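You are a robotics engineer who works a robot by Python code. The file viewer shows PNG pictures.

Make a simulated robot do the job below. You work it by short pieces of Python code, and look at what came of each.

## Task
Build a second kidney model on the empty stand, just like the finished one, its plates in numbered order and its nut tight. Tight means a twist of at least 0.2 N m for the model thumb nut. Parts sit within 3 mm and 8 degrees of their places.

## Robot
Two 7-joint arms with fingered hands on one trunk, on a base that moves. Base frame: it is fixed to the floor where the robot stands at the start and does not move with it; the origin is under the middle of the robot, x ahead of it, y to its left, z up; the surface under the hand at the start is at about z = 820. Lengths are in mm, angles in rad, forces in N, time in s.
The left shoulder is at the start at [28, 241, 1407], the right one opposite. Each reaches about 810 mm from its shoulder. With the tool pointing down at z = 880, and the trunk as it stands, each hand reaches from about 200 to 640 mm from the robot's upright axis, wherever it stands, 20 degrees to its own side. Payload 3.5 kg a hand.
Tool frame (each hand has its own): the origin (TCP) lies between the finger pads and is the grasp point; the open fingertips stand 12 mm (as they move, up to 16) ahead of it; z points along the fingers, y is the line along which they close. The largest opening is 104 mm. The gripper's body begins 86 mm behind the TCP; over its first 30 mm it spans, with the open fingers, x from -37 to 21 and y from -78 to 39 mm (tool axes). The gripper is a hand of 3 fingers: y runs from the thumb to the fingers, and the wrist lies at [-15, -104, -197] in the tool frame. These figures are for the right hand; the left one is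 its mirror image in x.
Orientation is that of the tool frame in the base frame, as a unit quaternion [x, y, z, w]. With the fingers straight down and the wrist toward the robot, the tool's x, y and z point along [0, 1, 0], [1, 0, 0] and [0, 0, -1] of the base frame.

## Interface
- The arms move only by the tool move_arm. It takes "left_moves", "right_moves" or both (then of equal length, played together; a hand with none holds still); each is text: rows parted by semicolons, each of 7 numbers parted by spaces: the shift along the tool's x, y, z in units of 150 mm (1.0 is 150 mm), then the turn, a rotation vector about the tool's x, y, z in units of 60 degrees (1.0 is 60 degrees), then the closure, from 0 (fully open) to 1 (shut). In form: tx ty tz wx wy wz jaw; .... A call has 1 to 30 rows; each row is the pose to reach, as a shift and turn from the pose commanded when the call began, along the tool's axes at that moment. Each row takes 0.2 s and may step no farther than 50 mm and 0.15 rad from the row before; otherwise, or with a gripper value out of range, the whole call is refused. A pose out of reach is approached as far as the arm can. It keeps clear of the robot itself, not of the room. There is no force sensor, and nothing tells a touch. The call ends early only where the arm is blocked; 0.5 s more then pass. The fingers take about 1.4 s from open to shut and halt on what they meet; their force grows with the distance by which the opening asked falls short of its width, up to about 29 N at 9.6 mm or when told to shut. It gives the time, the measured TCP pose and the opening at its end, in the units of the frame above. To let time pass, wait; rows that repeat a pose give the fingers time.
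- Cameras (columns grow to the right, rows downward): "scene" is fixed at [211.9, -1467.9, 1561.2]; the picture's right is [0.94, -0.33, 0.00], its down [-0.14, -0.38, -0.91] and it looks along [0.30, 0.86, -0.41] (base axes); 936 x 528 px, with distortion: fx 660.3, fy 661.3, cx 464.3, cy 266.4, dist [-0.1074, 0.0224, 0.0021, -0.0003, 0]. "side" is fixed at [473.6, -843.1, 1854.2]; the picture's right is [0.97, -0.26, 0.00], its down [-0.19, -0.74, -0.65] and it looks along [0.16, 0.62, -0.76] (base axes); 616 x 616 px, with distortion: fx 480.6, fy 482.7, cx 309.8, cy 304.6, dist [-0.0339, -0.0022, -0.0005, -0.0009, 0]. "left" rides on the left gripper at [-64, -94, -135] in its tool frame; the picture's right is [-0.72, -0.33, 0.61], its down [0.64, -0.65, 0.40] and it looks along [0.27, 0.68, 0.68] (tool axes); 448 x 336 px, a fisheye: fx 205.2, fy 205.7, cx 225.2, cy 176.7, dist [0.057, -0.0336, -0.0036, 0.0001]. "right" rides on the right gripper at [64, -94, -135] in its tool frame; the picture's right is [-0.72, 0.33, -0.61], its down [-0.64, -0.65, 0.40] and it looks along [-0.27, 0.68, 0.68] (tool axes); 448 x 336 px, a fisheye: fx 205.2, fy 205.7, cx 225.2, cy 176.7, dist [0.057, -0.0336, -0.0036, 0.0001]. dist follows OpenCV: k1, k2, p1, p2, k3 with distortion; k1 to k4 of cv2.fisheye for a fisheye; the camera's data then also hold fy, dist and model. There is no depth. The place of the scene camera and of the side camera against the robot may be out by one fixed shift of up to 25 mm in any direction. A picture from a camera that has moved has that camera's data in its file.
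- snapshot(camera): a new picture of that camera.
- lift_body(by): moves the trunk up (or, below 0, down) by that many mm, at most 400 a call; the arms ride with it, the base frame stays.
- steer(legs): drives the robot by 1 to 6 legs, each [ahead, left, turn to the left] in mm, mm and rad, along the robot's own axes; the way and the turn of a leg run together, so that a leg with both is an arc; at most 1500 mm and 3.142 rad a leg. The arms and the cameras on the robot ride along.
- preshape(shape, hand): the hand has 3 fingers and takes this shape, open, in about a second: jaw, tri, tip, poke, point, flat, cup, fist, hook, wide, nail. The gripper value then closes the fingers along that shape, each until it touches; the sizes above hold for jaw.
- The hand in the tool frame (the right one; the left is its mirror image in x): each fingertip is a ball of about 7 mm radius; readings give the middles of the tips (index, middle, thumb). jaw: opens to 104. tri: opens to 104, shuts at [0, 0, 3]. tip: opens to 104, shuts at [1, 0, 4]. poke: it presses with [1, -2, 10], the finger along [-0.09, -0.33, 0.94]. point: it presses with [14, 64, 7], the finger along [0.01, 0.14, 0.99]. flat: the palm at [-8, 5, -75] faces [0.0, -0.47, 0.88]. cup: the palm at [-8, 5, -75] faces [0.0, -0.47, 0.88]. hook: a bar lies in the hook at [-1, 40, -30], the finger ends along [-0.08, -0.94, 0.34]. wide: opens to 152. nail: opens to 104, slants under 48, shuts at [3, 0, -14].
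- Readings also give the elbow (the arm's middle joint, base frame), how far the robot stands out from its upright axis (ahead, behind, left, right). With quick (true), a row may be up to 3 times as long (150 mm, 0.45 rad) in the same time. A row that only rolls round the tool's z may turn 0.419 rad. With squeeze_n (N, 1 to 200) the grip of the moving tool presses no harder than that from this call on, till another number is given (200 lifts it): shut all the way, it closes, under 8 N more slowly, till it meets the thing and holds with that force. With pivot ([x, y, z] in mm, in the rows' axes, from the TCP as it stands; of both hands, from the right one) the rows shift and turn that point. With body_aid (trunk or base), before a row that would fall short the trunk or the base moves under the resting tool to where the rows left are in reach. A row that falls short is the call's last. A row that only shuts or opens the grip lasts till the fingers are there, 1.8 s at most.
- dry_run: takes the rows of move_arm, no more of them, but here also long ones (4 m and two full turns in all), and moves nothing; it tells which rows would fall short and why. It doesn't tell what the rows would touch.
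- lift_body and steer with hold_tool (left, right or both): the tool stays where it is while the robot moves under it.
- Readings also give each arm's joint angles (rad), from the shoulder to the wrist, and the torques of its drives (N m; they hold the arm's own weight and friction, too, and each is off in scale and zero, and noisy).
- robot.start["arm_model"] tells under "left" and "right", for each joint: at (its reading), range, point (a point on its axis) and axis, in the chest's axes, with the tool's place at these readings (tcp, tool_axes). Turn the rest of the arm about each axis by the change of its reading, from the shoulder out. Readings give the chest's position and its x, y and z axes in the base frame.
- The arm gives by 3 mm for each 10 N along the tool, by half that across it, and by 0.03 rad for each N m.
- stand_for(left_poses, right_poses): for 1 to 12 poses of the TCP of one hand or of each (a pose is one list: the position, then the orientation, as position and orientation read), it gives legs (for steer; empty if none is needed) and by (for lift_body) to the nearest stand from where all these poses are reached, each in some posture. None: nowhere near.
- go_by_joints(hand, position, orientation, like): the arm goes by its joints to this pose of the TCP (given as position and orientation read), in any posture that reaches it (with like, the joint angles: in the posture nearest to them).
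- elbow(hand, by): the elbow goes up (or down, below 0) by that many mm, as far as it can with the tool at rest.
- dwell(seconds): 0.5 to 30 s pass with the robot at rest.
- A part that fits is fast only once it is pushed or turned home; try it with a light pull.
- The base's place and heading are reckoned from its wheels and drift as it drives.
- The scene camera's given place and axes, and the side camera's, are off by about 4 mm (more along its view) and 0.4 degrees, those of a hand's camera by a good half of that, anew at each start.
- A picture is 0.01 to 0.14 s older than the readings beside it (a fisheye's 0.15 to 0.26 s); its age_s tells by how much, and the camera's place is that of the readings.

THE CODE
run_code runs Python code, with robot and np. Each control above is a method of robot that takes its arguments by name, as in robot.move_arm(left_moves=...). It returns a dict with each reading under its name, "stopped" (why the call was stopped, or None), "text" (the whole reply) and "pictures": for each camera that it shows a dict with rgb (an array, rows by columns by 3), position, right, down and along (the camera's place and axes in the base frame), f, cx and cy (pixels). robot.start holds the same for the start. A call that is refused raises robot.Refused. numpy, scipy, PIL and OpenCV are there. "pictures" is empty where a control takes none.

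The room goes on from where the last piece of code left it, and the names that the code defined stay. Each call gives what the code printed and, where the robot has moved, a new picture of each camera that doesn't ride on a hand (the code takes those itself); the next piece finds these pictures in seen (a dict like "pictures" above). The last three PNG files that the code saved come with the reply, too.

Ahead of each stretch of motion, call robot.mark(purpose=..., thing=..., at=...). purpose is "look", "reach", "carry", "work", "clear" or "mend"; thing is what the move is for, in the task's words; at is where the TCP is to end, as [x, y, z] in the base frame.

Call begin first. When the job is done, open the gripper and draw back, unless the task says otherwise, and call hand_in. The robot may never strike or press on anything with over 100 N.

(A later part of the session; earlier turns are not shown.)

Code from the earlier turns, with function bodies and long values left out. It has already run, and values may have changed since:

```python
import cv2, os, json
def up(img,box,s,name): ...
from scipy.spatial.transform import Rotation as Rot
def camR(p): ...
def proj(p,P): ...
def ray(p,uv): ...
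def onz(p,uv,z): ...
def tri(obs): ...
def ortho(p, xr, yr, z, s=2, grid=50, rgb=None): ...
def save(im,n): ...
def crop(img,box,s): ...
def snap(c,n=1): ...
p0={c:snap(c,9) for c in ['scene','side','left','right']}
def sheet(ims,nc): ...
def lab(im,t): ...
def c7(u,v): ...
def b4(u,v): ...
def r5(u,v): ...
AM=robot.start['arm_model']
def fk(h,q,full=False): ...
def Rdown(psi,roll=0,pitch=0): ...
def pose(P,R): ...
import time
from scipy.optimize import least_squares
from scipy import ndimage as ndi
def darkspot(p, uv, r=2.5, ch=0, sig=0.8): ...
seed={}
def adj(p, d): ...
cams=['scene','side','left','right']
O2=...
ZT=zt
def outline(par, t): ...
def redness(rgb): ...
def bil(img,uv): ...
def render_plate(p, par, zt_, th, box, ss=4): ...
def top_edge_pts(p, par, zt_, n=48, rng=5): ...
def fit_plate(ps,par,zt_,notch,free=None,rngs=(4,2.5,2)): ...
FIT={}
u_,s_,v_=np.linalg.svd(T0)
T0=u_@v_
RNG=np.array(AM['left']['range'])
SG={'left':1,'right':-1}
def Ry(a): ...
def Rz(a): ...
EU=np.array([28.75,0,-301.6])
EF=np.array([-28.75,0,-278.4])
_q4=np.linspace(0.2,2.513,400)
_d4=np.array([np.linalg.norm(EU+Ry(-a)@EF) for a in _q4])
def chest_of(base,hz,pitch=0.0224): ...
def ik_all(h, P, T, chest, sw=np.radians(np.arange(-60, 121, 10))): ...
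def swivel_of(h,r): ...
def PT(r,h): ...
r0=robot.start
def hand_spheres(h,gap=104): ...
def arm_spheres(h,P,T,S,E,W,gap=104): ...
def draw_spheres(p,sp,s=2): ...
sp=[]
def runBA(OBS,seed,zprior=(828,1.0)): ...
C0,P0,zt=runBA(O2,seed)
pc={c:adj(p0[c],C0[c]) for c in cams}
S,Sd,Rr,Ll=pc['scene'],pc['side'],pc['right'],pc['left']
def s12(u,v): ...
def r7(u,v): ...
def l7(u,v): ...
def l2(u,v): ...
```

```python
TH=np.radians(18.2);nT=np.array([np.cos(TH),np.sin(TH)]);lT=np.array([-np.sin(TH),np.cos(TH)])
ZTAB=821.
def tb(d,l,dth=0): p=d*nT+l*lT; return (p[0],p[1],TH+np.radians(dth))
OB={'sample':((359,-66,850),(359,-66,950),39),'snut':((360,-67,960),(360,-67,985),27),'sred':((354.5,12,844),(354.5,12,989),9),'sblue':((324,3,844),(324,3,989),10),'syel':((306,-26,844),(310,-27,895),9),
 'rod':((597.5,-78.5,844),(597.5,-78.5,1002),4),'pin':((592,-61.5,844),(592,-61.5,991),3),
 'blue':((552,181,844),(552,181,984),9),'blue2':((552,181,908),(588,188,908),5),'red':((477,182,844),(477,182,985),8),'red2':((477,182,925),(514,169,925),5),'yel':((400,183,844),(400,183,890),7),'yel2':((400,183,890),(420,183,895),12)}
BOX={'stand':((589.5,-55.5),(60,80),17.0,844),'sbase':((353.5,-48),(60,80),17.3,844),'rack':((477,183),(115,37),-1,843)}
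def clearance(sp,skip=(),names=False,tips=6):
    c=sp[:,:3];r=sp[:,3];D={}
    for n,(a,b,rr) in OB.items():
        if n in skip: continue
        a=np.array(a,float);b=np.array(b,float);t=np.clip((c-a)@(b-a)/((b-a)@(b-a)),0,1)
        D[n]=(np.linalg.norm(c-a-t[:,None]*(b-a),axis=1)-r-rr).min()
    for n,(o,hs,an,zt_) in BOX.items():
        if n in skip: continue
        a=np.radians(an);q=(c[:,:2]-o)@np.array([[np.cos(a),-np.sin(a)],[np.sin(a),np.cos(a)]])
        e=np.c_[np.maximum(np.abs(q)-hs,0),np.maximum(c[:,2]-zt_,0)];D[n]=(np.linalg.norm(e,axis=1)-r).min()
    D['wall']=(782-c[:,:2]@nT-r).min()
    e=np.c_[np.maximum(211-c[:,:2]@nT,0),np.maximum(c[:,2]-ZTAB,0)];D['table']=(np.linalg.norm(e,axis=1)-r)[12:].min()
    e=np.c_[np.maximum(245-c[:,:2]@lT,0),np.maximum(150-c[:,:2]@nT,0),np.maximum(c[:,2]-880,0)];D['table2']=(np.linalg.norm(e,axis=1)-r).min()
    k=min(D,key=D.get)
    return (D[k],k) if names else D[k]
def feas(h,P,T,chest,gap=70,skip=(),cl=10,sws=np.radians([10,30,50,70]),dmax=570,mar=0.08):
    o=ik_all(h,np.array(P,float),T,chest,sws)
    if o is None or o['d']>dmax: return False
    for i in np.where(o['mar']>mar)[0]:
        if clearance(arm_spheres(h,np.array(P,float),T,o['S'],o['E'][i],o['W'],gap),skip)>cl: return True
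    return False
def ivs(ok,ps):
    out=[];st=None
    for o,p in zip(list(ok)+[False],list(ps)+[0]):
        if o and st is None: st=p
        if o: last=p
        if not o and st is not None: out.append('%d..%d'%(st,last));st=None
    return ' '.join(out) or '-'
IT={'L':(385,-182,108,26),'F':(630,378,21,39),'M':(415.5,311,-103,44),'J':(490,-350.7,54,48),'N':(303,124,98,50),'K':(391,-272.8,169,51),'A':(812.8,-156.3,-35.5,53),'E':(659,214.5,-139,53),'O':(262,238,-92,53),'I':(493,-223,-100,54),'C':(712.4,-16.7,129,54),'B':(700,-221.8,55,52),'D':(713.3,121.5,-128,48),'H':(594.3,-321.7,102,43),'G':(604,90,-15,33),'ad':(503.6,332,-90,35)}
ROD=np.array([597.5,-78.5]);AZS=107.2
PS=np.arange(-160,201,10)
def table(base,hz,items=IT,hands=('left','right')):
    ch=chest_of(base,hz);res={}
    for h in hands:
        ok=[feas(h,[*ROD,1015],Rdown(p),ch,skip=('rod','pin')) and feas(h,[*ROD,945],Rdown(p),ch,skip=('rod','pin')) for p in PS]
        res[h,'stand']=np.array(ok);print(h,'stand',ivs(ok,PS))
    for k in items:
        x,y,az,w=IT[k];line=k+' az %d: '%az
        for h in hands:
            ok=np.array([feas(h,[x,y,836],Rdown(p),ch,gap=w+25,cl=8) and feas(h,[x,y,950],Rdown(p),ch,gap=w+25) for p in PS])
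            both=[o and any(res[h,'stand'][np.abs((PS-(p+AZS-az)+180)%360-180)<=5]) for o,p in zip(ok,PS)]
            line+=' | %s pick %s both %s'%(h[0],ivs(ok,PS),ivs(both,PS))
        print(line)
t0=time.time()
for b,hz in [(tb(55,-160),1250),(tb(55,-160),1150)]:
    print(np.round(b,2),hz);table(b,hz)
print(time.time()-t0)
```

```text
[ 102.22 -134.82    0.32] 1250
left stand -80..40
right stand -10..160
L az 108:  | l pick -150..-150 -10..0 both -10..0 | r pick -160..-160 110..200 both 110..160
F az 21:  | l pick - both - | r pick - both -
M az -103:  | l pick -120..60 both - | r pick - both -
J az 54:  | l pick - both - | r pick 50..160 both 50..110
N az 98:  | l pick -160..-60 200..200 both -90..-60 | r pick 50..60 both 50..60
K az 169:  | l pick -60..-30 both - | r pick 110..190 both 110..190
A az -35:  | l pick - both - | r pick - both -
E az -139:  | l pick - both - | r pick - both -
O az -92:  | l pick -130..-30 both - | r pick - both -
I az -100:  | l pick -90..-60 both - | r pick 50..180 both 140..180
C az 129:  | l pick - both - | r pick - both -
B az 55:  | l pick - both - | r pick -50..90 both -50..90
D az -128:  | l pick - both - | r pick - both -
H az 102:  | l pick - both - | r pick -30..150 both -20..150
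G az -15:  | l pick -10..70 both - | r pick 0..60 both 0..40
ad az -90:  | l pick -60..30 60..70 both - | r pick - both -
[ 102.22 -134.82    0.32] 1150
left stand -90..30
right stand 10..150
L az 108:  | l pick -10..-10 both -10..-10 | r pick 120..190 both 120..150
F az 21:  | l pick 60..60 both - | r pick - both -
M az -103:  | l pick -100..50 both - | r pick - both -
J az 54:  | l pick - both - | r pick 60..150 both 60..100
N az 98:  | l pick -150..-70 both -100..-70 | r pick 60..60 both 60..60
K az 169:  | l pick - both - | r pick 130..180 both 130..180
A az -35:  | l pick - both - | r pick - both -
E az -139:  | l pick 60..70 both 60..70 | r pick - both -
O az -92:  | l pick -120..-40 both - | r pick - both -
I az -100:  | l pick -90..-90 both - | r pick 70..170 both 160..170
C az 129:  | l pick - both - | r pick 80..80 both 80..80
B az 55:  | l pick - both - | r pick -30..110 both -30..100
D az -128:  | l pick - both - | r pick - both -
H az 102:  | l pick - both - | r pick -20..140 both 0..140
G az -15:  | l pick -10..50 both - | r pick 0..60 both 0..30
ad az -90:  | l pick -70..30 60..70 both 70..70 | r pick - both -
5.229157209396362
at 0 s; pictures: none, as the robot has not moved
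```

```python
for uv in [(164.5,411),(141.5,477),(69.5,471)]: print('anchor',onz(Sd,uv,290).round())
print('cable tops', onz(Sd,(80,262),1000).round())
def clear_pts(c,r,skip=(),OBx=None):
    # c (...,3), r broadcastable -> clearance (...)
    D=np.full(c.shape[:-1],1e9)
    for n,(a,b,rr) in (OBx or OB).items():
        if n in skip: continue
        a=np.array(a,float);b=np.array(b,float);t=np.clip((c-a)@(b-a)/((b-a)@(b-a)),0,1)
        D=np.minimum(D,np.linalg.norm(c-a-t[...,None]*(b-a),axis=-1)-rr)
    d=c[...,:2]@nT;l=c[...,:2]@lT
    D=np.minimum(D,782-d)
    D=np.minimum(D,np.hypot(np.maximum(211-d,0),np.maximum(c[...,2]-845,0)))
    D=np.minimum(D,np.sqrt(np.maximum(245-l,0)**2+np.maximum(150-d,0)**2+np.maximum(c[...,2]-880,0)**2))
    return D-r
_cq=np.array([EU+Ry(-a)@EF for a in _q4])
def ik_vec(h,P,T,chest,sw):
    s=SG[h];c,Rc=chest;N=len(P)
    Ww=P+T@np.array([15.1*s,-104.45,-197.25]);W=(Ww-c)@Rc;Tc=Rc.T@T
    S=np.array([20,240.5*s,0]);v=W-S;d=np.linalg.norm(v,axis=1)
    q4=np.interp(-d,-_d4,_q4);c4,s4=np.cos(-q4),np.sin(-q4)
    R4=np.zeros((N,3,3));R4[:,0,0]=c4;R4[:,0,2]=s4;R4[:,2,0]=-s4;R4[:,2,2]=c4;R4[:,1,1]=1
    w=EU+R4@EF;a0=w/np.linalg.norm(w,axis=1)[:,None];e0=EU-a0*(a0@EU)[:,None];e0/=np.linalg.norm(e0,axis=1)[:,None]
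    F0=np.stack([a0,e0,np.cross(a0,e0)],-1)
    a=v/d[:,None];dn=np.array([0,0,-1.])+a*a[:,2:3];dn/=np.linalg.norm(dn,axis=1)[:,None];out=np.cross(a,dn)*s
    e=np.cos(sw)[None,:,None]*dn[:,None]+np.sin(sw)[None,:,None]*out[:,None];aa=np.broadcast_to(a[:,None],e.shape)
    Rs=np.stack([aa,e,np.cross(aa,e)],-1)@np.transpose(F0,(0,2,1))[:,None]
    Rw=np.swapaxes(Rs@R4[:,None],-1,-2)@(Tc@T0.T)[:,None]
    q=np.stack([-np.arctan2(Rs[...,0,2],Rs[...,2,2]),s*np.arcsin(np.clip(-Rs[...,1,2],-1,1)),s*np.arctan2(Rs[...,1,0],Rs[...,1,1]),np.broadcast_to(q4[:,None],e.shape[:2]),
      s*np.arctan2(Rw[...,1,2],Rw[...,0,2]),-np.arccos(np.clip(Rw[...,2,2],-1,1)),s*np.arctan2(Rw[...,2,1],-Rw[...,2,0])],-1)
    mar=np.minimum(q-RNG[:,0],RNG[:,1]-q).min(-1);mar[(d<_d4[-1])|(d>_d4[0])]=-1
    E=c+(S+Rs@EU)@Rc.T
    return dict(q=q,mar=mar,E=E,W=Ww,S=c+Rc@S,d=d)
def arm_clear(h,o,chest,P,T,skip=()):
    E,W,S=o['E'],o['W'][:,None],o['S']
    c=np.stack([W+(E-W)*t for t in(.2,.4,.6,.8,1)]+[E+(S-E)*.3],2);r=np.array([46,46,47,52,64,58.])
    cl=clear_pts(c,r,skip).min(-1)
    # own torso
    hs=hand_spheres(h)[-4:];hc=P[:,None]+np.einsum('nij,kj->nki',T,hs[:,:3])
    def tors(c,r):
        q=(c-chest[0])@chest[1]-[-5,0,-150];e=np.maximum(np.abs(q)-[85,115,170],0);return np.linalg.norm(e,axis=-1)-50-r
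    ct=np.minimum(tors(c[:,:,:5],r[:5]).min(-1),tors(hc,hs[:,3]).min(-1)[:,None])
    return cl,ct
SWS=np.radians([0,20,40,60,80])
PS=np.arange(-180,180,10);TS=np.array([Rdown(p) for p in PS])
def hand_clear(h,x,y,zs,gap,skip=()):
    hs=hand_spheres(h,gap)
    return np.array([min(clearance(np.c_[np.array([x,y,z])+hs[:,:3]@T.T,hs[:,3]],skip) for z in zs) for T in TS])
HC={(k,h):hand_clear(h,*IT[k][:2],[836,880,930,980],IT[k][3]+25) for k in IT for h in SG}
for k in IT: print(k,[ivs(HC[k,h]>10,PS) for h in SG])
def quality(h,x,y,zs,chest,skip=()):
    Q=np.full(len(PS),9.)
    for z in zs:
        P=np.tile([x,y,z],(len(PS),1)).astype(float);o=ik_vec(h,P,TS,chest,SWS);cl,ct=arm_clear(h,o,chest,P,TS,skip)
        q=np.minimum(np.minimum(o['mar']/0.2,cl/30),np.minimum(ct/25,((576-o['d'])/16)[:,None]));q=np.minimum(q,1.2)-np.array([0,0,0,.2,.5])
        Q=np.minimum(Q,q.max(1))
    return Q
t0=time.time();quality('right',500,-200,[836,1000],chest_of(tb(50,-160),1250));print(time.time()-t0)
```

```text
anchor [167.  65. 290.]
anchor [  75. -162.  290.]
anchor [-161.  -81.  290.]
cable tops [ 117.  128. 1000.]
L ['-180..-150 -10..170', '-180..-140 -10..170']
F ['-60..-30 60..90', '-50..-30 70..90']
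M ['-180..60 100..100 150..170', '-180..80 130..130 170..170']
J ['-180..170', '-180..170']
N ['-180..-170 -150..-10 160..170', '-180..-170 -150..0 50..60 170..170']
K ['-180..170', '-180..170']
A ['-50..-50 80..80', '-50..-40 80..90']
E ['-70..-40 60..100', '-60..-30 80..110']
O ['-180..170', '-180..170']
I ['-180..170', '-180..170']
C ['-80..-30 70..110', '-70..-20 80..120']
B ['-180..170', '-180..170']
D ['-60..-30 60..90', '-50..-30 70..100']
H ['-180..170', '-180..170']
G ['-180..-120 -10..40 60..70 130..170', '-180..-110 10..60 140..170']
ad ['-180..30 60..60 130..170', '-180..50 90..90 130..130 150..170']
0.010995626449584961
at 0 s; pictures: none, as the robot has not moved
```

```python
import itertools
STATES=[(d,l,th,hz) for d in(-120,-40,45) for l in(-500,-420,-340,-260,-180,-100,-20) for th in(-45,-30,-15,0,15,30,45) for hz in(1150,1225,1300,1375)]
QQ={}
def work(tmax):
    t0=time.time()
    for st in STATES:
        if (st,'stand','right') in QQ: continue
        if time.time()-t0>tmax: return False
        ch=chest_of(tb(*st[:3]),st[3])
        for h in SG:
            S_=ch[0]+ch[1]@[20,240.5*SG[h],0]
            for k in IT:
                far=np.linalg.norm(np.array([*IT[k][:2],1033])-S_)>690
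                QQ[st,k,h]=np.full(len(PS),-9.) if far else quality(h,*IT[k][:2],[836,1000],ch)
            QQ[st,'stand',h]=quality(h,*ROD,[945,1030],ch,skip=('rod','pin'))
    return True
t0=time.time();print(work(100),len(QQ)/34,len(STATES),time.time()-t0)
```

```text
True 588.0 588 68.47555470466614
at 0 s; pictures: none, as the robot has not moved
```

```python
SA=np.array(STATES,float)
dB=np.hypot(SA[:,None,0]-SA[None,:,0],SA[:,None,1]-SA[None,:,1]);dA=np.abs(SA[:,None,2]-SA[None,:,2]);dZ=np.abs(SA[:,None,3]-SA[None,:,3])
TC=((dB+dA)>0)*1.2+dB/300+dA/60+(dZ>0)*0.6+dZ/400
def qcost(q): return np.where(q>0.3,2.0*np.maximum(0,1-q),1e3)
QA={(k,h):np.array([QQ[st,k,h] for st in STATES]) for k in list(IT)+['stand'] for h in SG}
def plan(order,start=None,hands=None,verbose=True):
    V=np.zeros(len(STATES)) if start is None else TC[start].copy();back=[]
    for k in order:
        A=V[:,None]+TC;a_from=A.argmin(0);A=A.min(0)
        best=np.full(len(STATES),1e9);info=[None]*len(STATES)
        for h in (hands or {}).get(k,SG):
            for i,p in enumerate(PS):
                if HC[k,h][i]<7: continue
                g=np.radians(p-IT[k][2]);gc=1.2*np.sin(2*g)**2+0.3*np.cos(g)**2+max(0,15-HC[k,h][i])/10+(0.1 if h=='left' else 0)
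                j=int(np.round((p+AZS-IT[k][2]+180)/10))%36
                c1=A+qcost(QA[k,h][:,i])+gc
                if c1.min()>500: continue
                M=c1[:,None]+TC*1.2;s1=M.argmin(0);c2=M.min(0)+qcost(QA['stand',h][:,j])
                for s in np.where(c2<best)[0]: info[s]=(h,p,PS[j],s1[s],a_from[s1[s]],QA[k,h][s1[s],i],QA['stand',h][s,j],HC[k,h][i])
                best=np.minimum(best,c2)
        V=best;back.append(info)
    s=V.argmin();out=[];tot=V.min()
    for k,info in list(zip(order,back))[::-1]:
        h,p,ps_,s1,s0,q1,q2,hc=info[s];out.append('%s %s pick %d (gamma %d) at %s q%.1f hc%d | place %d at %s q%.1f'%(k,h,p,(p-IT[k][2]+180)%360-180,STATES[s1],q1,hc,ps_,STATES[s],q2));s=s0
    print(tot);print('\n'.join(out[::-1]))
plan(list('LFMJNKAEOICBDHG')+['ad'])
plan(list('LFMJNKOEAICBDHG')+['ad'])
```

```text
19.214993448948984
L right pick 40 (gamma -68) at (45, -20, -30, 1150) q0.9 hc28 | place 40 at (45, -20, -30, 1150) q1.2
F left pick -60 (gamma -81) at (45, -20, -30, 1150) q1.2 hc16 | place 30 at (45, -20, -30, 1375) q1.1
M left pick 60 (gamma 163) at (45, -180, -15, 1375) q1.2 hc23 | place -90 at (45, -180, -15, 1375) q1.2
J right pick -30 (gamma -84) at (45, -180, -15, 1375) q1.1 hc69 | place 20 at (45, -180, -15, 1375) q1.2
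N left pick -80 (gamma -178) at (45, -180, -15, 1375) q1.2 hc39 | place -70 at (45, -180, -15, 1375) q1.2
K right pick 80 (gamma -89) at (45, -180, -15, 1375) q1.2 hc69 | place 20 at (45, -180, -15, 1375) q1.2
A right pick -40 (gamma -4) at (45, -260, 45, 1375) q1.2 hc12 | place 100 at (45, -260, 45, 1375) q1.2
E left pick 70 (gamma -151) at (45, -340, -30, 1375) q1.2 hc20 | place -40 at (45, -340, -30, 1375) q1.2
O left pick 100 (gamma -168) at (45, -340, -30, 1375) q0.8 hc32 | place -60 at (45, -340, -30, 1375) q1.2
I left pick 170 (gamma -90) at (45, -340, -30, 1375) q0.7 hc69 | place 20 at (45, -340, -30, 1375) q1.2
C left pick -40 (gamma -169) at (45, -340, -30, 1375) q1.1 hc31 | place -60 at (45, -340, -30, 1375) q1.2
B left pick -30 (gamma -85) at (45, -340, -30, 1375) q1.0 hc26 | place 20 at (45, -340, -30, 1375) q1.2
D left pick 60 (gamma -172) at (45, -340, -30, 1375) q1.2 hc10 | place -60 at (45, -340, -30, 1375) q1.2
H left pick 10 (gamma -92) at (45, -340, -30, 1375) q1.1 hc69 | place 20 at (45, -340, -30, 1375) q1.2
G left pick 80 (gamma 95) at (45, -340, -30, 1375) q0.7 hc8 | place -160 at (45, -340, -30, 1375) q0.5
ad left pick 10 (gamma 100) at (45, -340, -30, 1375) q1.0 hc59 | place -150 at (45, -340, -30, 1375) q0.7
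19.27931057816274
L right pick 40 (gamma -68) at (45, -20, -30, 1150) q0.9 hc28 | place 40 at (45, -20, -30, 1150) q1.2
F left pick -60 (gamma -81) at (45, -20, -30, 1150) q1.2 hc16 | place 30 at (45, -20, -30, 1375) q1.1
M left pick -10 (gamma 93) at (45, -260, -30, 1375) q1.2 hc45 | place -160 at (45, -260, -30, 1375) q0.7
J left pick -40 (gamma -94) at (45, -260, -30, 1375) q1.0 hc69 | place 10 at (45, -260, -30, 1375) q1.2
N left pick -80 (gamma -178) at (45, -260, -30, 1375) q1.0 hc39 | place -70 at (45, -260, -30, 1375) q1.2
K left pick -100 (gamma 91) at (45, -260, -30, 1375) q0.7 hc41 | place -160 at (45, -260, -30, 1375) q0.7
O left pick 0 (gamma 92) at (45, -260, -30, 1375) q1.0 hc42 | place -160 at (45, -260, -30, 1375) q0.7
E left pick 70 (gamma -151) at (45, -260, -30, 1375) q1.2 hc20 | place -40 at (45, -260, -30, 1375) q1.2
A right pick -40 (gamma -4) at (45, -260, 45, 1375) q1.2 hc12 | place 100 at (45, -260, 45, 1375) q1.2
I right pick 170 (gamma -90) at (45, -260, 45, 1375) q1.0 hc69 | place 20 at (45, -260, 45, 1375) q1.0
C left pick -50 (gamma -179) at (45, -260, -45, 1375) q1.2 hc40 | place -70 at (45, -260, -45, 1375) q1.2
B left pick -30 (gamma -85) at (45, -260, -45, 1375) q0.8 hc26 | place 20 at (45, -260, -45, 1375) q1.0
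D left pick 70 (gamma -162) at (45, -260, -45, 1375) q1.2 hc16 | place -50 at (45, -260, -45, 1375) q1.2
H left pick 10 (gamma -92) at (45, -260, -45, 1375) q1.0 hc69 | place 20 at (45, -260, -45, 1375) q1.0
G left pick 70 (gamma 85) at (45, -260, -45, 1375) q0.6 hc12 | place -170 at (45, -260, -45, 1375) q0.6
ad left pick 0 (gamma 90) at (45, -260, -45, 1375) q1.2 hc58 | place -160 at (45, -260, -45, 1375) q0.7
at 0 s; pictures: none, as the robot has not moved
```

```python
STATES=[(d,l,th,hz) for d in(0,45) for l in(-380,-340,-300,-260,-220,-180,-140,-100,-60) for th in(-45,-35,-25,-15,0,15,25,35,45) for hz in(1260,1335,1407)]
QQ={}
t0=time.time();print(work(200),time.time()-t0)
SA=np.array(STATES,float)
dB=np.hypot(SA[:,None,0]-SA[None,:,0],SA[:,None,1]-SA[None,:,1]);dA=np.abs(SA[:,None,2]-SA[None,:,2]);dZ=np.abs(SA[:,None,3]-SA[None,:,3])
TC=((dB+dA)>0)*0.9+dB/300+dA/90+(dZ>0)*0.5+dZ/400
def natpen(h,xy):
    out=[]
    for st in STATES:
        ch=chest_of(tb(*st[:3]),st[3]);S_=ch[0]+ch[1]@[20,240.5*SG[h],0];a=np.degrees(np.arctan2(xy[1]-S_[1],xy[0]-S_[0]))
        out.append(np.maximum(0,np.abs((PS-a+180)%360-180)-85)/120)
    return np.array(out)
QA={(k,h):np.minimum(np.array([QQ[st,k,h] for st in STATES]),1)-natpen(h,ROD if k=='stand' else IT[k][:2]) for k in list(IT)+['stand'] for h in SG}
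plan(list('LFMJNKAEOICBDHG')+['ad'])
plan(list('LFMJNKOEAICBDHG')+['ad'])
```

```text
True 57.73978018760681
18.7453805003539
L right pick 20 (gamma -88) at (45, -60, -35, 1260) q1.0 hc40 | place 20 at (45, -60, -35, 1260) q1.0
F left pick -50 (gamma -71) at (45, -60, -35, 1260) q1.0 hc23 | place 40 at (45, -60, -35, 1407) q1.0
M left pick 60 (gamma 163) at (45, -60, -35, 1407) q1.0 hc23 | place -90 at (45, -60, -35, 1407) q1.0
J right pick -40 (gamma -94) at (45, -60, -15, 1407) q1.0 hc69 | place 10 at (45, -60, -15, 1407) q1.0
N left pick -80 (gamma -178) at (45, -60, -15, 1407) q1.0 hc39 | place -70 at (45, -60, -15, 1260) q1.0
K right pick 80 (gamma -89) at (45, -60, -15, 1260) q1.0 hc69 | place 20 at (45, -60, -15, 1260) q1.0
A right pick -40 (gamma -4) at (45, -60, 35, 1260) q1.0 hc12 | place 100 at (45, -60, 35, 1260) q1.0
E right pick 100 (gamma -121) at (45, -60, 35, 1260) q1.0 hc32 | place -10 at (45, -60, 35, 1407) q1.0
O right pick 170 (gamma -98) at (45, -60, 35, 1407) q1.0 hc45 | place 10 at (45, -60, 35, 1407) q1.0
I left pick 0 (gamma 100) at (45, -220, -45, 1407) q1.0 hc54 | place -150 at (45, -220, -45, 1407) q0.5
C left pick -50 (gamma -179) at (45, -220, -45, 1407) q1.0 hc40 | place -70 at (45, -220, -45, 1407) q1.0
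B left pick -30 (gamma -85) at (45, -220, -45, 1407) q1.0 hc26 | place 20 at (45, -220, -45, 1407) q1.0
D left pick 60 (gamma -172) at (45, -220, -45, 1407) q1.0 hc10 | place -60 at (45, -220, -45, 1407) q1.0
H left pick 10 (gamma -92) at (45, -220, -45, 1407) q1.0 hc69 | place 20 at (45, -220, -45, 1407) q1.0
G left pick -120 (gamma -105) at (45, -220, -45, 1335) q0.4 hc11 | place 0 at (45, -220, -45, 1335) q0.9
ad left pick 60 (gamma 150) at (45, -220, -45, 1335) q1.0 hc14 | place -100 at (45, -220, -45, 1335) q1.0
19.055794779439744
L right pick 20 (gamma -88) at (45, -60, -35, 1260) q1.0 hc40 | place 20 at (45, -60, -35, 1260) q1.0
F left pick -50 (gamma -71) at (45, -60, -35, 1260) q1.0 hc23 | place 40 at (45, -60, -35, 1407) q1.0
M left pick 60 (gamma 163) at (45, -60, -35, 1407) q1.0 hc23 | place -90 at (45, -60, -35, 1407) q1.0
J right pick -40 (gamma -94) at (45, -140, -25, 1407) q1.0 hc69 | place 10 at (45, -140, -25, 1407) q1.0
N left pick -80 (gamma -178) at (45, -140, -25, 1407) q1.0 hc39 | place -70 at (45, -140, -25, 1407) q1.0
K right pick 80 (gamma -89) at (45, -140, -25, 1407) q1.0 hc69 | place 20 at (45, -140, -25, 1407) q1.0
O left pick 90 (gamma -178) at (45, -340, -25, 1407) q1.0 hc33 | place -70 at (45, -340, -25, 1407) q1.0
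E left pick 70 (gamma -151) at (45, -340, -25, 1335) q1.0 hc20 | place -40 at (45, -340, -25, 1335) q1.0
A right pick -40 (gamma -4) at (45, -300, 45, 1335) q0.9 hc12 | place 100 at (45, -300, 45, 1335) q1.0
I right pick 170 (gamma -90) at (45, -300, 45, 1335) q0.7 hc69 | place 20 at (45, -300, 45, 1335) q0.7
C right pick 110 (gamma -19) at (45, -300, 45, 1335) q1.0 hc36 | place 90 at (45, -300, 45, 1335) q1.0
B right pick 50 (gamma -5) at (45, -300, 45, 1335) q1.0 hc69 | place 100 at (45, -300, 45, 1335) q1.0
D left pick 70 (gamma -162) at (45, -180, -45, 1335) q1.0 hc16 | place -50 at (45, -180, -45, 1335) q1.0
H left pick -80 (gamma 178) at (45, -180, -45, 1335) q1.0 hc69 | place -70 at (45, -180, -45, 1335) q1.0
G left pick -120 (gamma -105) at (45, -180, -45, 1335) q0.7 hc11 | place 0 at (45, -180, -45, 1335) q1.0
ad left pick 20 (gamma 110) at (45, -180, -45, 1335) q1.0 hc39 | place -140 at (45, -180, -45, 1335) q0.7
at 0 s; pictures: none, as the robot has not moved
```

```python
from scipy.spatial.transform import Slerp
from scipy.interpolate import splev
LAST=robot.snapshot(camera='right')
CMD={h:(PT(r0,h)[0],Rdown(0)) for h in SG}
GRIP={'left':0.,'right':0.}
LOG=[]
def yaw_of(T): return np.degrees(np.arctan2(T[1,1],T[0,1]))
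def gapc(g): return float(np.clip(1-g/104.,0,1))
def make_path(start,wps,vmax=42,wmax=0.135,rnd=45,ease=True,slow_end=0,n=None):
    # start, wps: (x,y,z,yaw,roll,pitch,grip); corners rounded; returns rows of the same 7 numbers
    Wp=np.array([start]+list(wps),float)
    def ln(a,b): return max(np.linalg.norm(b[:3]-a[:3])/vmax,np.radians(np.linalg.norm(b[3:6]-a[3:6]))/wmax,1e-6)
    pts=[Wp[0]]
    for i in range(1,len(Wp)-1):
        a,b,c=Wp[i-1:i+2];f1=min(.5,rnd/vmax/ln(a,b));f2=min(.5,rnd/vmax/ln(b,c));p=b+(a-b)*f1;q=b+(c-b)*f2
        for t in np.linspace(0,1,12): pts.append((1-t)**2*p+2*t*(1-t)*b+t*t*q)
    pts.append(Wp[-1]);pts=np.array(pts)
    s=np.r_[0,np.cumsum([ln(pts[i],pts[i+1]) for i in range(len(pts)-1)])];L=s[-1]
    def prof(N):
        v=np.ones(N)
        if ease:
            for i,f in enumerate([.4,.75]):
                if i<N: v[i]=min(v[i],f)
            for i,f in enumerate([.3,.65] if not slow_end else np.linspace(.12,.85,slow_end)):
                if i<N: v[N-1-i]=min(v[N-1-i],f)
        return v
    N=1
    while prof(N).sum()<L: N+=1
    if n: N=max(N,n)
    v=prof(N);u=np.cumsum(v)/v.sum()*L
    return np.stack([np.interp(u,s,pts[:,k]) for k in range(7)],-1)
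def cur7(h):
    P,T=CMD[h]
    return np.array([*P,*ANG[h],GRIP[h]])
ANG={'left':np.zeros(3),'right':np.zeros(3)}
def rows_text(h,path):
    P0_,T0_=CMD[h];out=[]
    for w in path:
        t=T0_.T@(w[:3]-P0_)/150;r=Rot.from_matrix(T0_.T@Rdown(*w[3:6])).as_rotvec()/np.radians(60)
        out.append(' '.join('%.5f'%v for v in [*t,*r,np.clip(w[6],0,1)]))
    return '; '.join(out)
WT=np.zeros(3)   # world = rotate(base frame reading, WT[2]) + WT[:2]
def b2w(P): P=np.array(P,float);return P@Rz(WT[2]).T+[WT[0],WT[1],0]
def w2b(P): P=np.array(P,float);return (P-[WT[0],WT[1],0])@Rz(WT[2])
def chest_now(): return np.array(LAST['chest position']),np.array(LAST['chest axes']).T
def check(h,path,skip=(),chest=None,sws=np.array([0,20,40,60,80]),every=1):
    ch=chest or chest_now();Rw=Rz(WT[2]);ch=(b2w(ch[0]),Rw@ch[1])
    P=b2w(path[:,:3]);T=np.array([Rw@Rdown(*w[3:6]) for w in path]);o=ik_vec(h,P,T,ch,np.radians(sws));cl,ct=arm_clear(h,o,ch,P,T,skip)
    for i,w in enumerate(path):
        if i%every and i<len(path)-1: continue
        hs=hand_spheres(h,104*(1-w[6]));c,nm=clearance(np.c_[P[i]+hs[:,:3]@T[i].T,hs[:,3]],skip,True)
        print(i,np.round(w[:4]).astype(int).tolist(),'d%d'%o['d'][i],'hand %d %s'%(c,nm),'mar',np.round(o['mar'][i],2).tolist(),'arm',np.round(cl[i]).astype(int).tolist(),'torso',int(ct[i].max()))
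def report(r,hs):
    if r['stopped']: print('STOPPED',r['stopped'])
    for h in hs:
        P,T=PT(r,h);Pc,Tc=CMD[h]
        print('t%.1f'%r['time_s'],h,'pos',P,'err',np.round(P-Pc,1),'rot err',np.round(np.degrees(Rot.from_matrix(T@Tc.T).as_rotvec()),2),'gap',r[h+'_finger_gap'],'swivel %.0f'%swivel_of(h,r),'q',np.round(r[h+'_joint angles'],2).tolist(),'tips',r[h+'_fingertips'])
def run(paths,**kw):
    global LAST
    N=max(len(p) for p in paths.values())
    paths={h:np.vstack([p]+[p[-1:]]*(N-len(p))) for h,p in paths.items()}
    for i in range(0,N,30):
        r=robot.move_arm(**{h+'_moves':rows_text(h,p[i:i+30]) for h,p in paths.items()},**kw)
        for h,p in paths.items():
            w=p[i:i+30][-1];CMD[h]=(w[:3].copy(),Rdown(*w[3:6]));ANG[h]=w[3:6].copy();GRIP[h]=w[6]
        LAST=r;LOG.append((dict(CMD),{k:v for k,v in r.items() if k!='pictures'}))
        if r['stopped']: print(r['text']);break
    report(r,paths);return r
def dry(h,path):
    print(robot.dry_run(**{h+'_moves':rows_text(h,path[:30])})['text'])
pa=make_path(cur7('right'),[(395,-205,1000,12,0,0,gapc(75)),(385,-182,880,18,0,0,gapc(48))])
check('right',pa);dry('right',pa)
```

```text
Traceback (most recent call last):
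  File "code19", line 73, in <module>
    check('right',pa);dry('right',pa)
    ~~~~~^^^^^^^^^^^^
  File "code19", line 48, in check
    ch=chest or chest_now();Rw=Rz(WT[2]);ch=(b2w(ch[0]),Rw@ch[1])
                ~~~~~~~~~^^
  File "code19", line 46, in chest_now
    def chest_now(): return np.array(LAST['chest position']),np.array(LAST['chest axes']).T
                                     ~~~~^^^^^^^^^^^^^^^^^^
KeyError: 'chest position'
at 0 s; pictures: none, as the robot has not moved
```

```python
print(LAST.keys());LAST=r0
check('right',pa);dry('right',pa)
```

```text
dict_keys(['stopped', 'text', 'taken', 'pictures'])
0 [431, -211, 1133, 1] d308 hand 171 snut mar [0.15, 0.18, 0.28, 0.29, 0.29] arm [221, 273, 303, 319, 334] torso 159
1 [423, -209, 1105, 3] d310 hand 152 snut mar [0.25, 0.29, 0.29, 0.29, 0.29] arm [237, 268, 286, 301, 316] torso 155
2 [413, -208, 1068, 7] d316 hand 132 snut mar [0.32, 0.32, 0.32, 0.32, 0.32] arm [237, 253, 266, 280, 293] torso 150
3 [403, -206, 1030, 10] d328 hand 118 snut mar [0.37, 0.37, 0.37, 0.37, 0.37] arm [225, 235, 248, 260, 271] torso 143
4 [396, -202, 992, 12] d345 hand 102 sample mar [0.4, 0.44, 0.44, 0.44, 0.44] arm [207, 218, 229, 240, 249] torso 135
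5 [391, -196, 954, 14] d368 hand 86 sample mar [0.4, 0.54, 0.54, 0.54, 0.54] arm [189, 199, 209, 218, 225] torso 129
6 [388, -189, 916, 16] d394 hand 71 sample mar [0.41, 0.66, 0.66, 0.66, 0.66] arm [171, 181, 190, 197, 202] torso 127
7 [386, -184, 891, 17] d413 hand 61 sample mar [0.41, 0.66, 0.75, 0.75, 0.75] arm [160, 170, 178, 184, 187] torso 128
8 [385, -182, 880, 18] d421 hand 52 sbase mar [0.41, 0.66, 0.79, 0.79, 0.79] arm [155, 165, 173, 178, 181] torso 130
every row is in reach
right fingertips at the last pose, as now bent (base frame): [[439.0, -158.0, 877.0], [445.0, -174.0, 876.0], [330.0, -200.0, 878.0]]
at 0 s; pictures: scene, side
```

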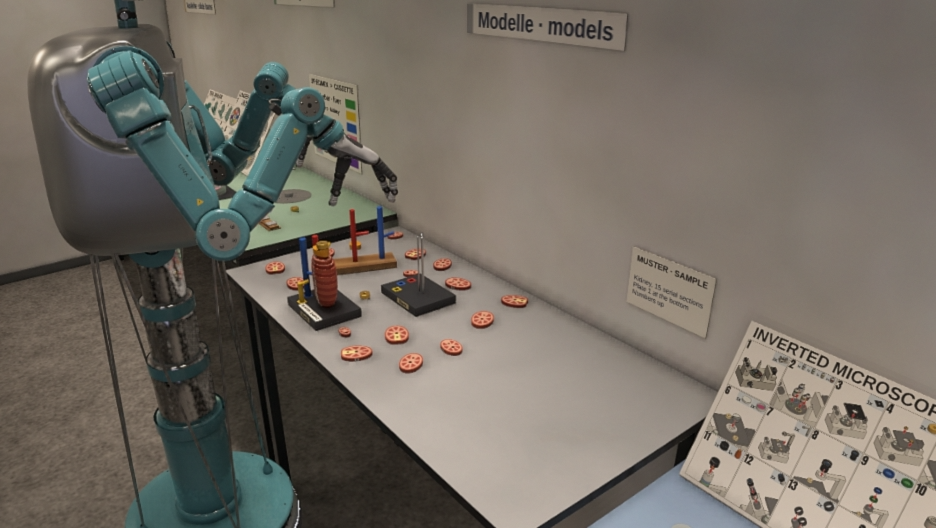

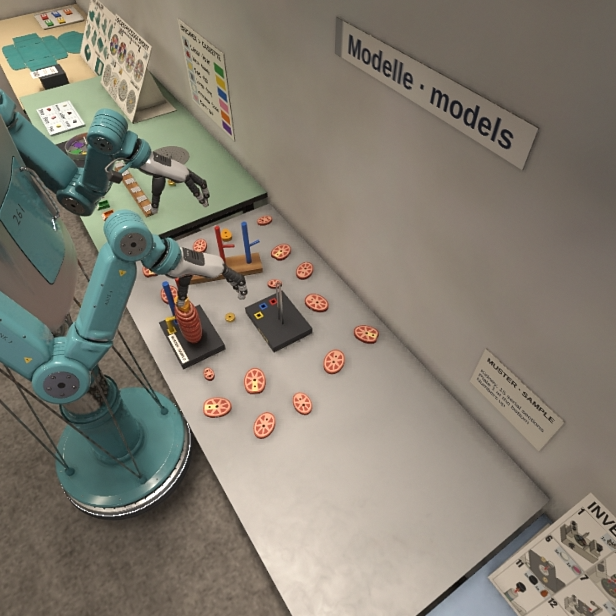

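```python
robot.mark(purpose='reach',thing='plate 1',at=[385,-182,835])
VIEWS=[('right',p0['right']),('left',p0['left'])]
def hsnap(h,n=5):
    ps=[robot.snapshot(camera=h)['pictures'][h] for i in range(n)]
    st=np.array([q['rgb'].astype(float) for q in ps]);m=st.mean((1,2,3));st=st*(np.median(m)/m)[:,None,None,None]
    p=dict(ps[-1]);p['rgb']=np.clip(np.median(st,0),0,255).astype(np.uint8);p['hand']=h;p['read']=PT(LAST,h);p['cmd']=CMD[h];p['tips']=LAST[h+'_fingertips'];p['epoch']=EPOCH
    VIEWS.append((h,p));return p
EPOCH=0
def big(p,s=3): return cv2.resize(p['rgb'],None,fx=s,fy=s,interpolation=cv2.INTER_LANCZOS4)
r=run({'right':make_path(cur7('right'),[(392,-198,965,14,0,0,gapc(60))])})
v1=hsnap('right');save(big(v1),'a.png');print(v1['position'],r['pictures'].keys())
```

```text
t1.9 right pos [ 392.7 -197.2  964.7] err [ 0.7  0.8 -0.3] rot err [-0.16 -0.02  0.06] gap 54.8 swivel 25 q [-0.05, 0.34, -0.27, 2.0, 0.22, -1.18, 0.15] tips [[6.4, 32.7, 4.5], [-10.3, 36.2, 3.8], [-0.6, -33.9, 3.3]]
[ 285.6 -159.3 1100.2] dict_keys([])
at 2 s; pictures: scene, side, a.png
```

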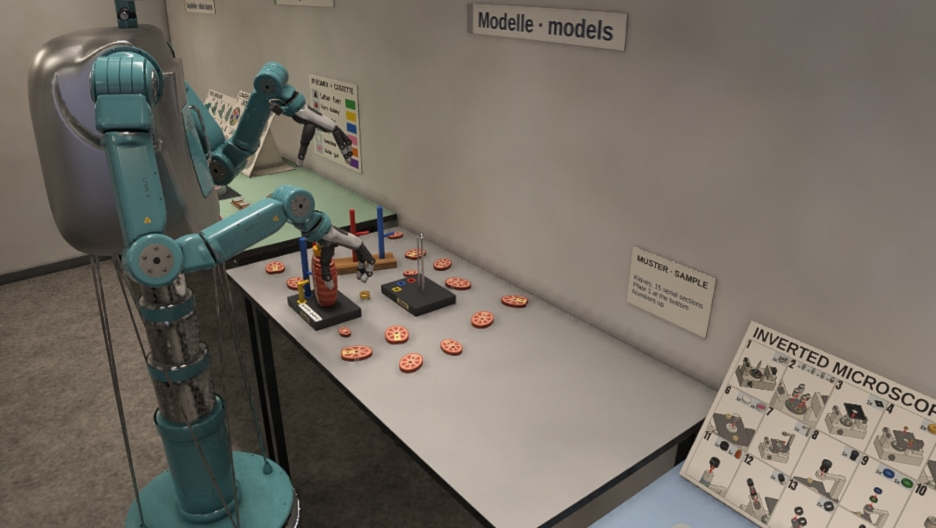

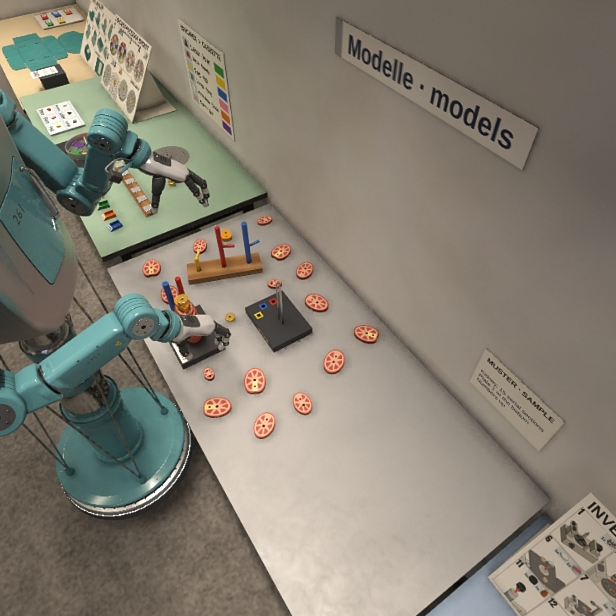

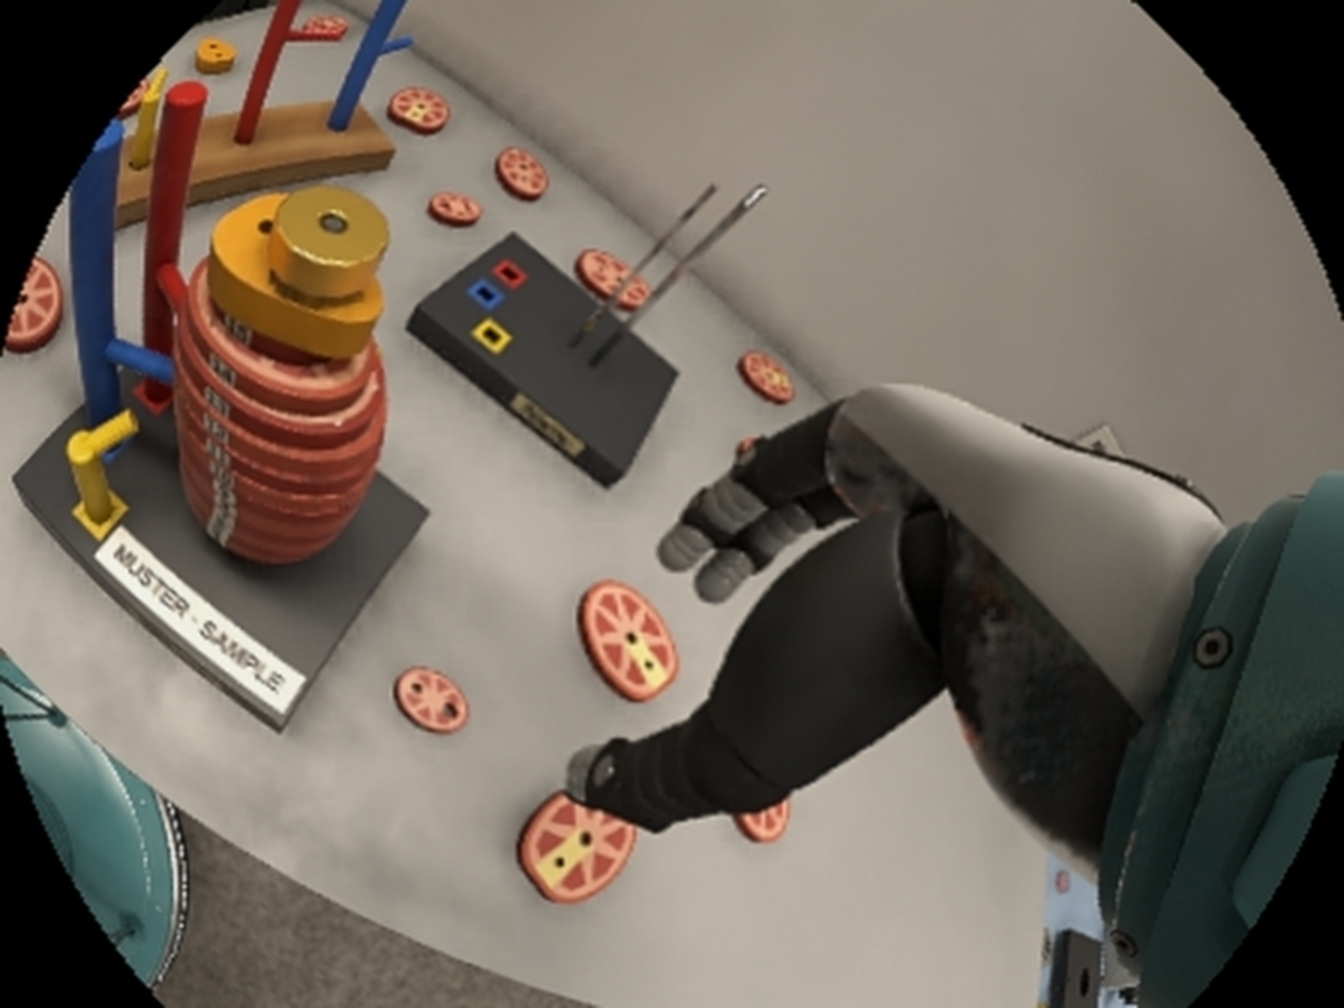

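```python
def vcam(p,target,fov_mm,n=500,upv=(0,0,1)):
    # pinhole view toward target
    o=np.asarray(p['position']);a=np.array(target,float)-o;D=np.linalg.norm(a);a/=D
    rt=np.cross(a,upv);rt/=np.linalg.norm(rt);dn=np.cross(a,rt)
    s=(np.arange(n)+.5)/n*fov_mm-fov_mm/2;U,V=np.meshgrid(s,s)
    uv=proj(p,np.array(target)+U[...,None]*rt+V[...,None]*dn).astype(np.float32)
    return cv2.remap(p['rgb'],uv[...,0],uv[...,1],cv2.INTER_LANCZOS4)
v1c=adj(v1,C0['right'])
save(vcam(v1c,(355,-60,935),150,1100),'a.png')
save(sheet([vcam(v1c,(385,-176,828),60),vcam(v1c,(493,-223,828),90),vcam(v1c,(391,-273,828),90),vcam(v1c,(596,-72,990),70)],2),'b.png')
```

```text
at 2 s; pictures: a.png, b.png
```

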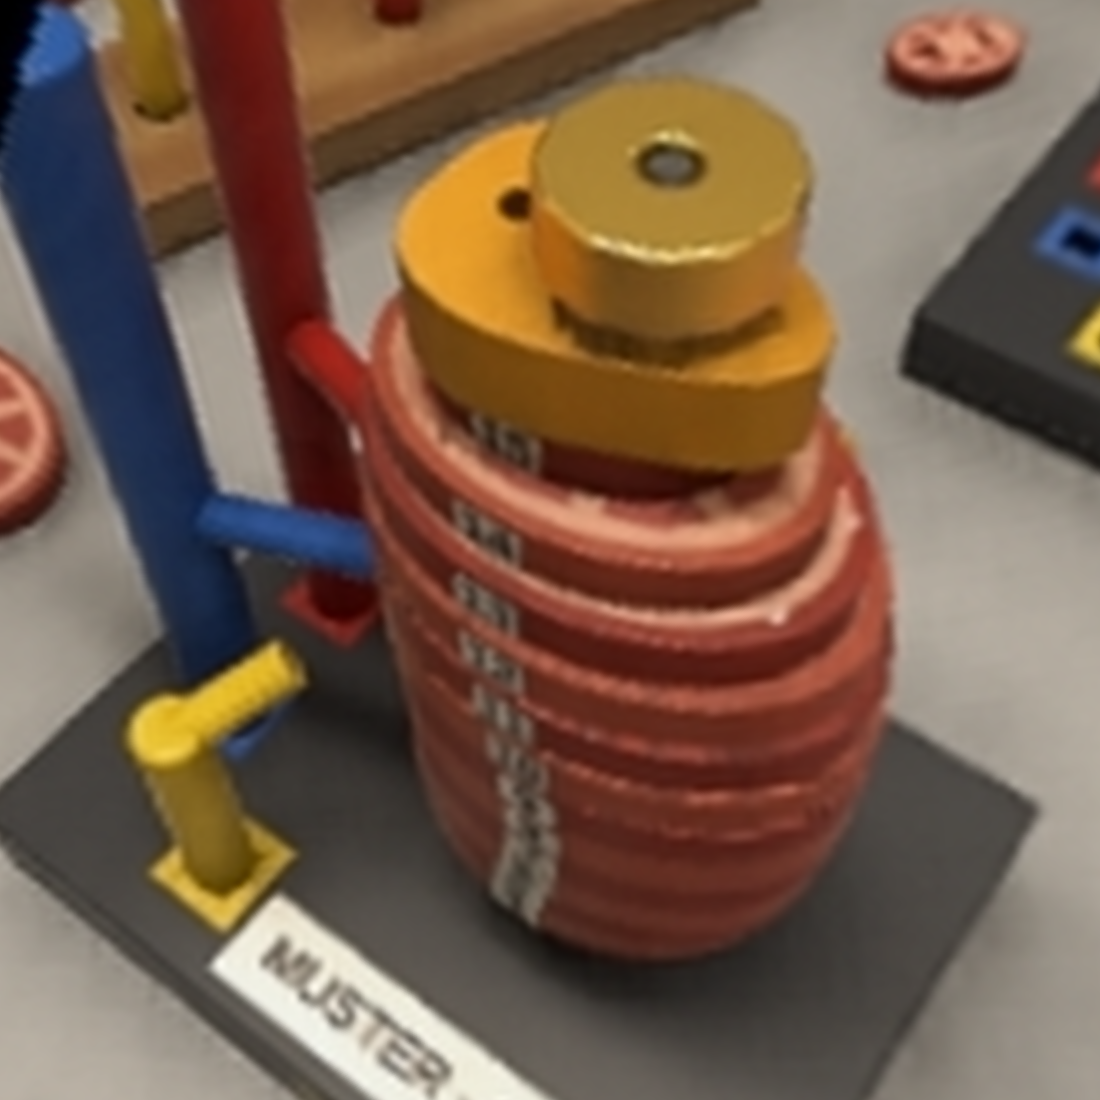

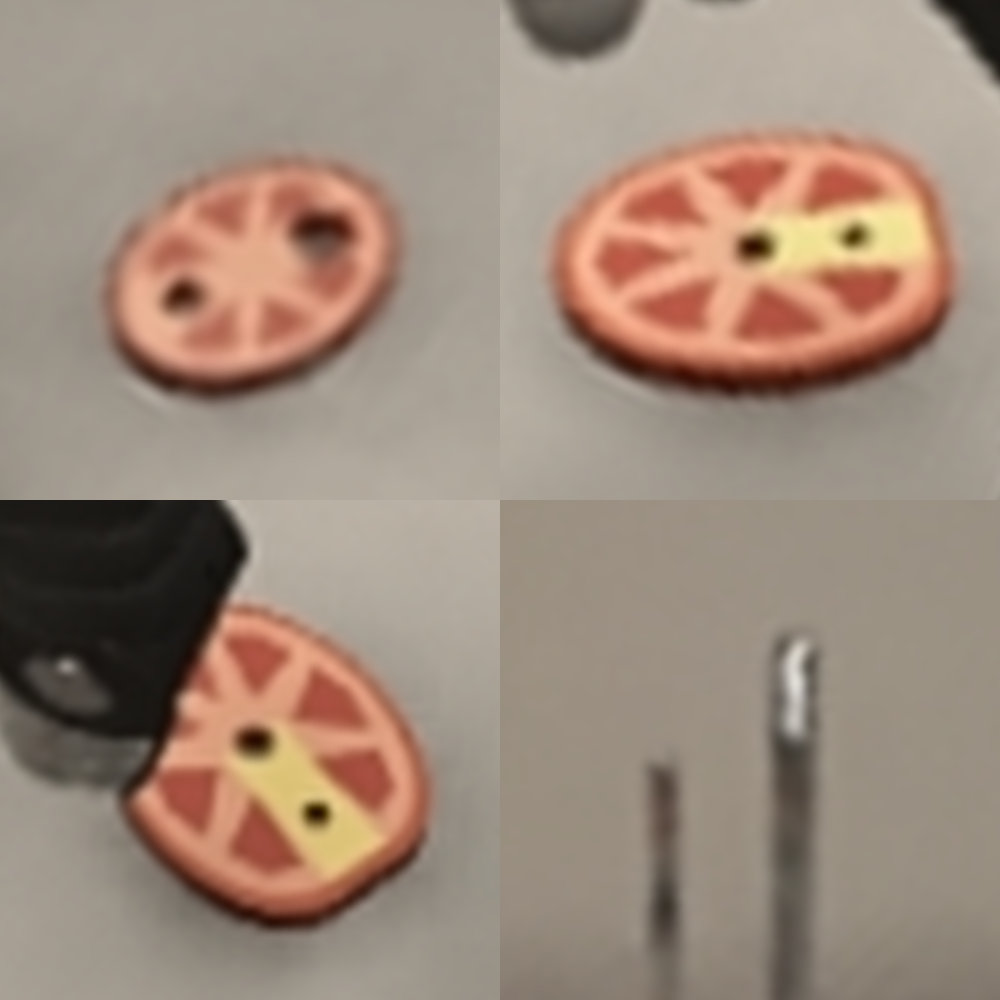

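```python
def patch(p,P,R,s=5,ax=None,rgb=None):
    # rectified patch round P in the plane spanned by ax (rows: second axis, columns: first)
    ax=np.eye(3)[:2] if ax is None else np.asarray(ax)
    g=np.arange(-R,R+1e-6,1/s);U,V=np.meshgrid(g,g)
    X=np.asarray(P,float)+U[...,None]*ax[0]+V[...,None]*ax[1];uv=proj(p,X).astype(np.float32)
    return cv2.remap((p['rgb'] if rgb is None else rgb).astype(np.float32),uv[...,0],uv[...,1],cv2.INTER_CUBIC),U,V,X
def blob(p,P,rad,ch=0,search=3.,ax=None):
    # centre of a dark hole near P; returns pixel, contrast
    P=np.array(P,float);mmpx=np.linalg.norm(P-p['position'])/p['f']
    im,U,V,X=patch(p,P,rad+search+4*mmpx+2,4,ax);g=im[...,ch]
    gs=ndi.gaussian_filter(g,4*max(rad*.55,.3*mmpx));m=np.hypot(U,V)<=search
    i=np.unravel_index(np.where(m,gs,1e9).argmin(),g.shape);c=np.array([U[i],V[i]])
    for it in range(4):
        rr=np.hypot(U-c[0],V-c[1]);Ro=rad+1.2*mmpx
        ring=g[(rr>Ro-.3)&(rr<Ro+1.2)];bg=np.percentile(ring,25);lo=g[rr<rad].min()
        w=np.clip((bg*.93+lo*.07-g)/(0.45*(bg-lo)+1e-6),0,1)*(rr<Ro)
        if w.sum()<=0: return None,0
        c=np.array([(w*U).sum(),(w*V).sum()])/w.sum()
    a=np.eye(3)[:2] if ax is None else np.asarray(ax)
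    return proj(p,P+c[0]*a[0]+c[1]*a[1]),(bg-lo)/bg
PTS={k:v.copy() for k,v in P0.items()}
for k in 'ABCDEFGHIJKLMNO':
    x,y,az,w=IT[k];PTS.setdefault(k,np.array([x,y,828.8]));PTS.setdefault(k+'p',PTS[k]+18*np.array([np.cos(np.radians(az)),np.sin(np.radians(az)),0]))
PTS['snut']=np.array([361.3,-71.3,1006.8])
def frad(k): return {'ys':4.5,'bs':4.5,'rs':4.5,'nut':3.2,'snut':3.5}.get(k,2.5 if k.endswith('p') else 3.5)
def detect(p,names,search=3.,show=None):
    out={};ims=[]
    for k in names:
        uv,cn=blob(p,PTS[k],frad(k),{'bs':2}.get(k,0),search)
        if uv is None: continue
        out[k]=uv
        if show is not None:
            u,v=np.round(uv).astype(int);pad=np.pad(p['rgb'],((12,12),(12,12),(0,0)));im=crop(pad,(u+2,v+2,u+22,v+22),6).copy()
            cv2.circle(im,(int((uv[0]-u+10.5)*6),int((uv[1]-v+10.5)*6)),1,(0,255,0),-1);show.append(lab(im,k))
    return out
sd1=snap('side',3);sc1=snap('scene',3)
VW=[dict(cam='scene',p=p0['scene']),dict(cam='side',p=sd1),dict(cam='left',p=p0['left']),dict(cam='right',p=p0['right']),dict(cam='right',p=v1)]
lists=['A B C D H I J K Ap Jp Kp Ip ys bs rs nut','A B C D E F H I J K L M O Ap Bp Cp Dp Ep Hp Ip Jp Kp Lp Mp Op ys bs rs nut','B C I J K M N Np Ip Kp L ys bs rs nut','B D E H I K Ip Kp Hp Jp Dp Ep Bp L Lp G ys bs rs nut','I Ip K Kp L Lp ys bs rs E']
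sh=[]
for v,l in zip(VW,lists):
    v['obs']=detect(adj(v['p'],C0[v['cam']]),l.split(),4.,sh)
save(sheet(sh,12),'a.png')
```

```text
at 2 s; pictures: a.png
```

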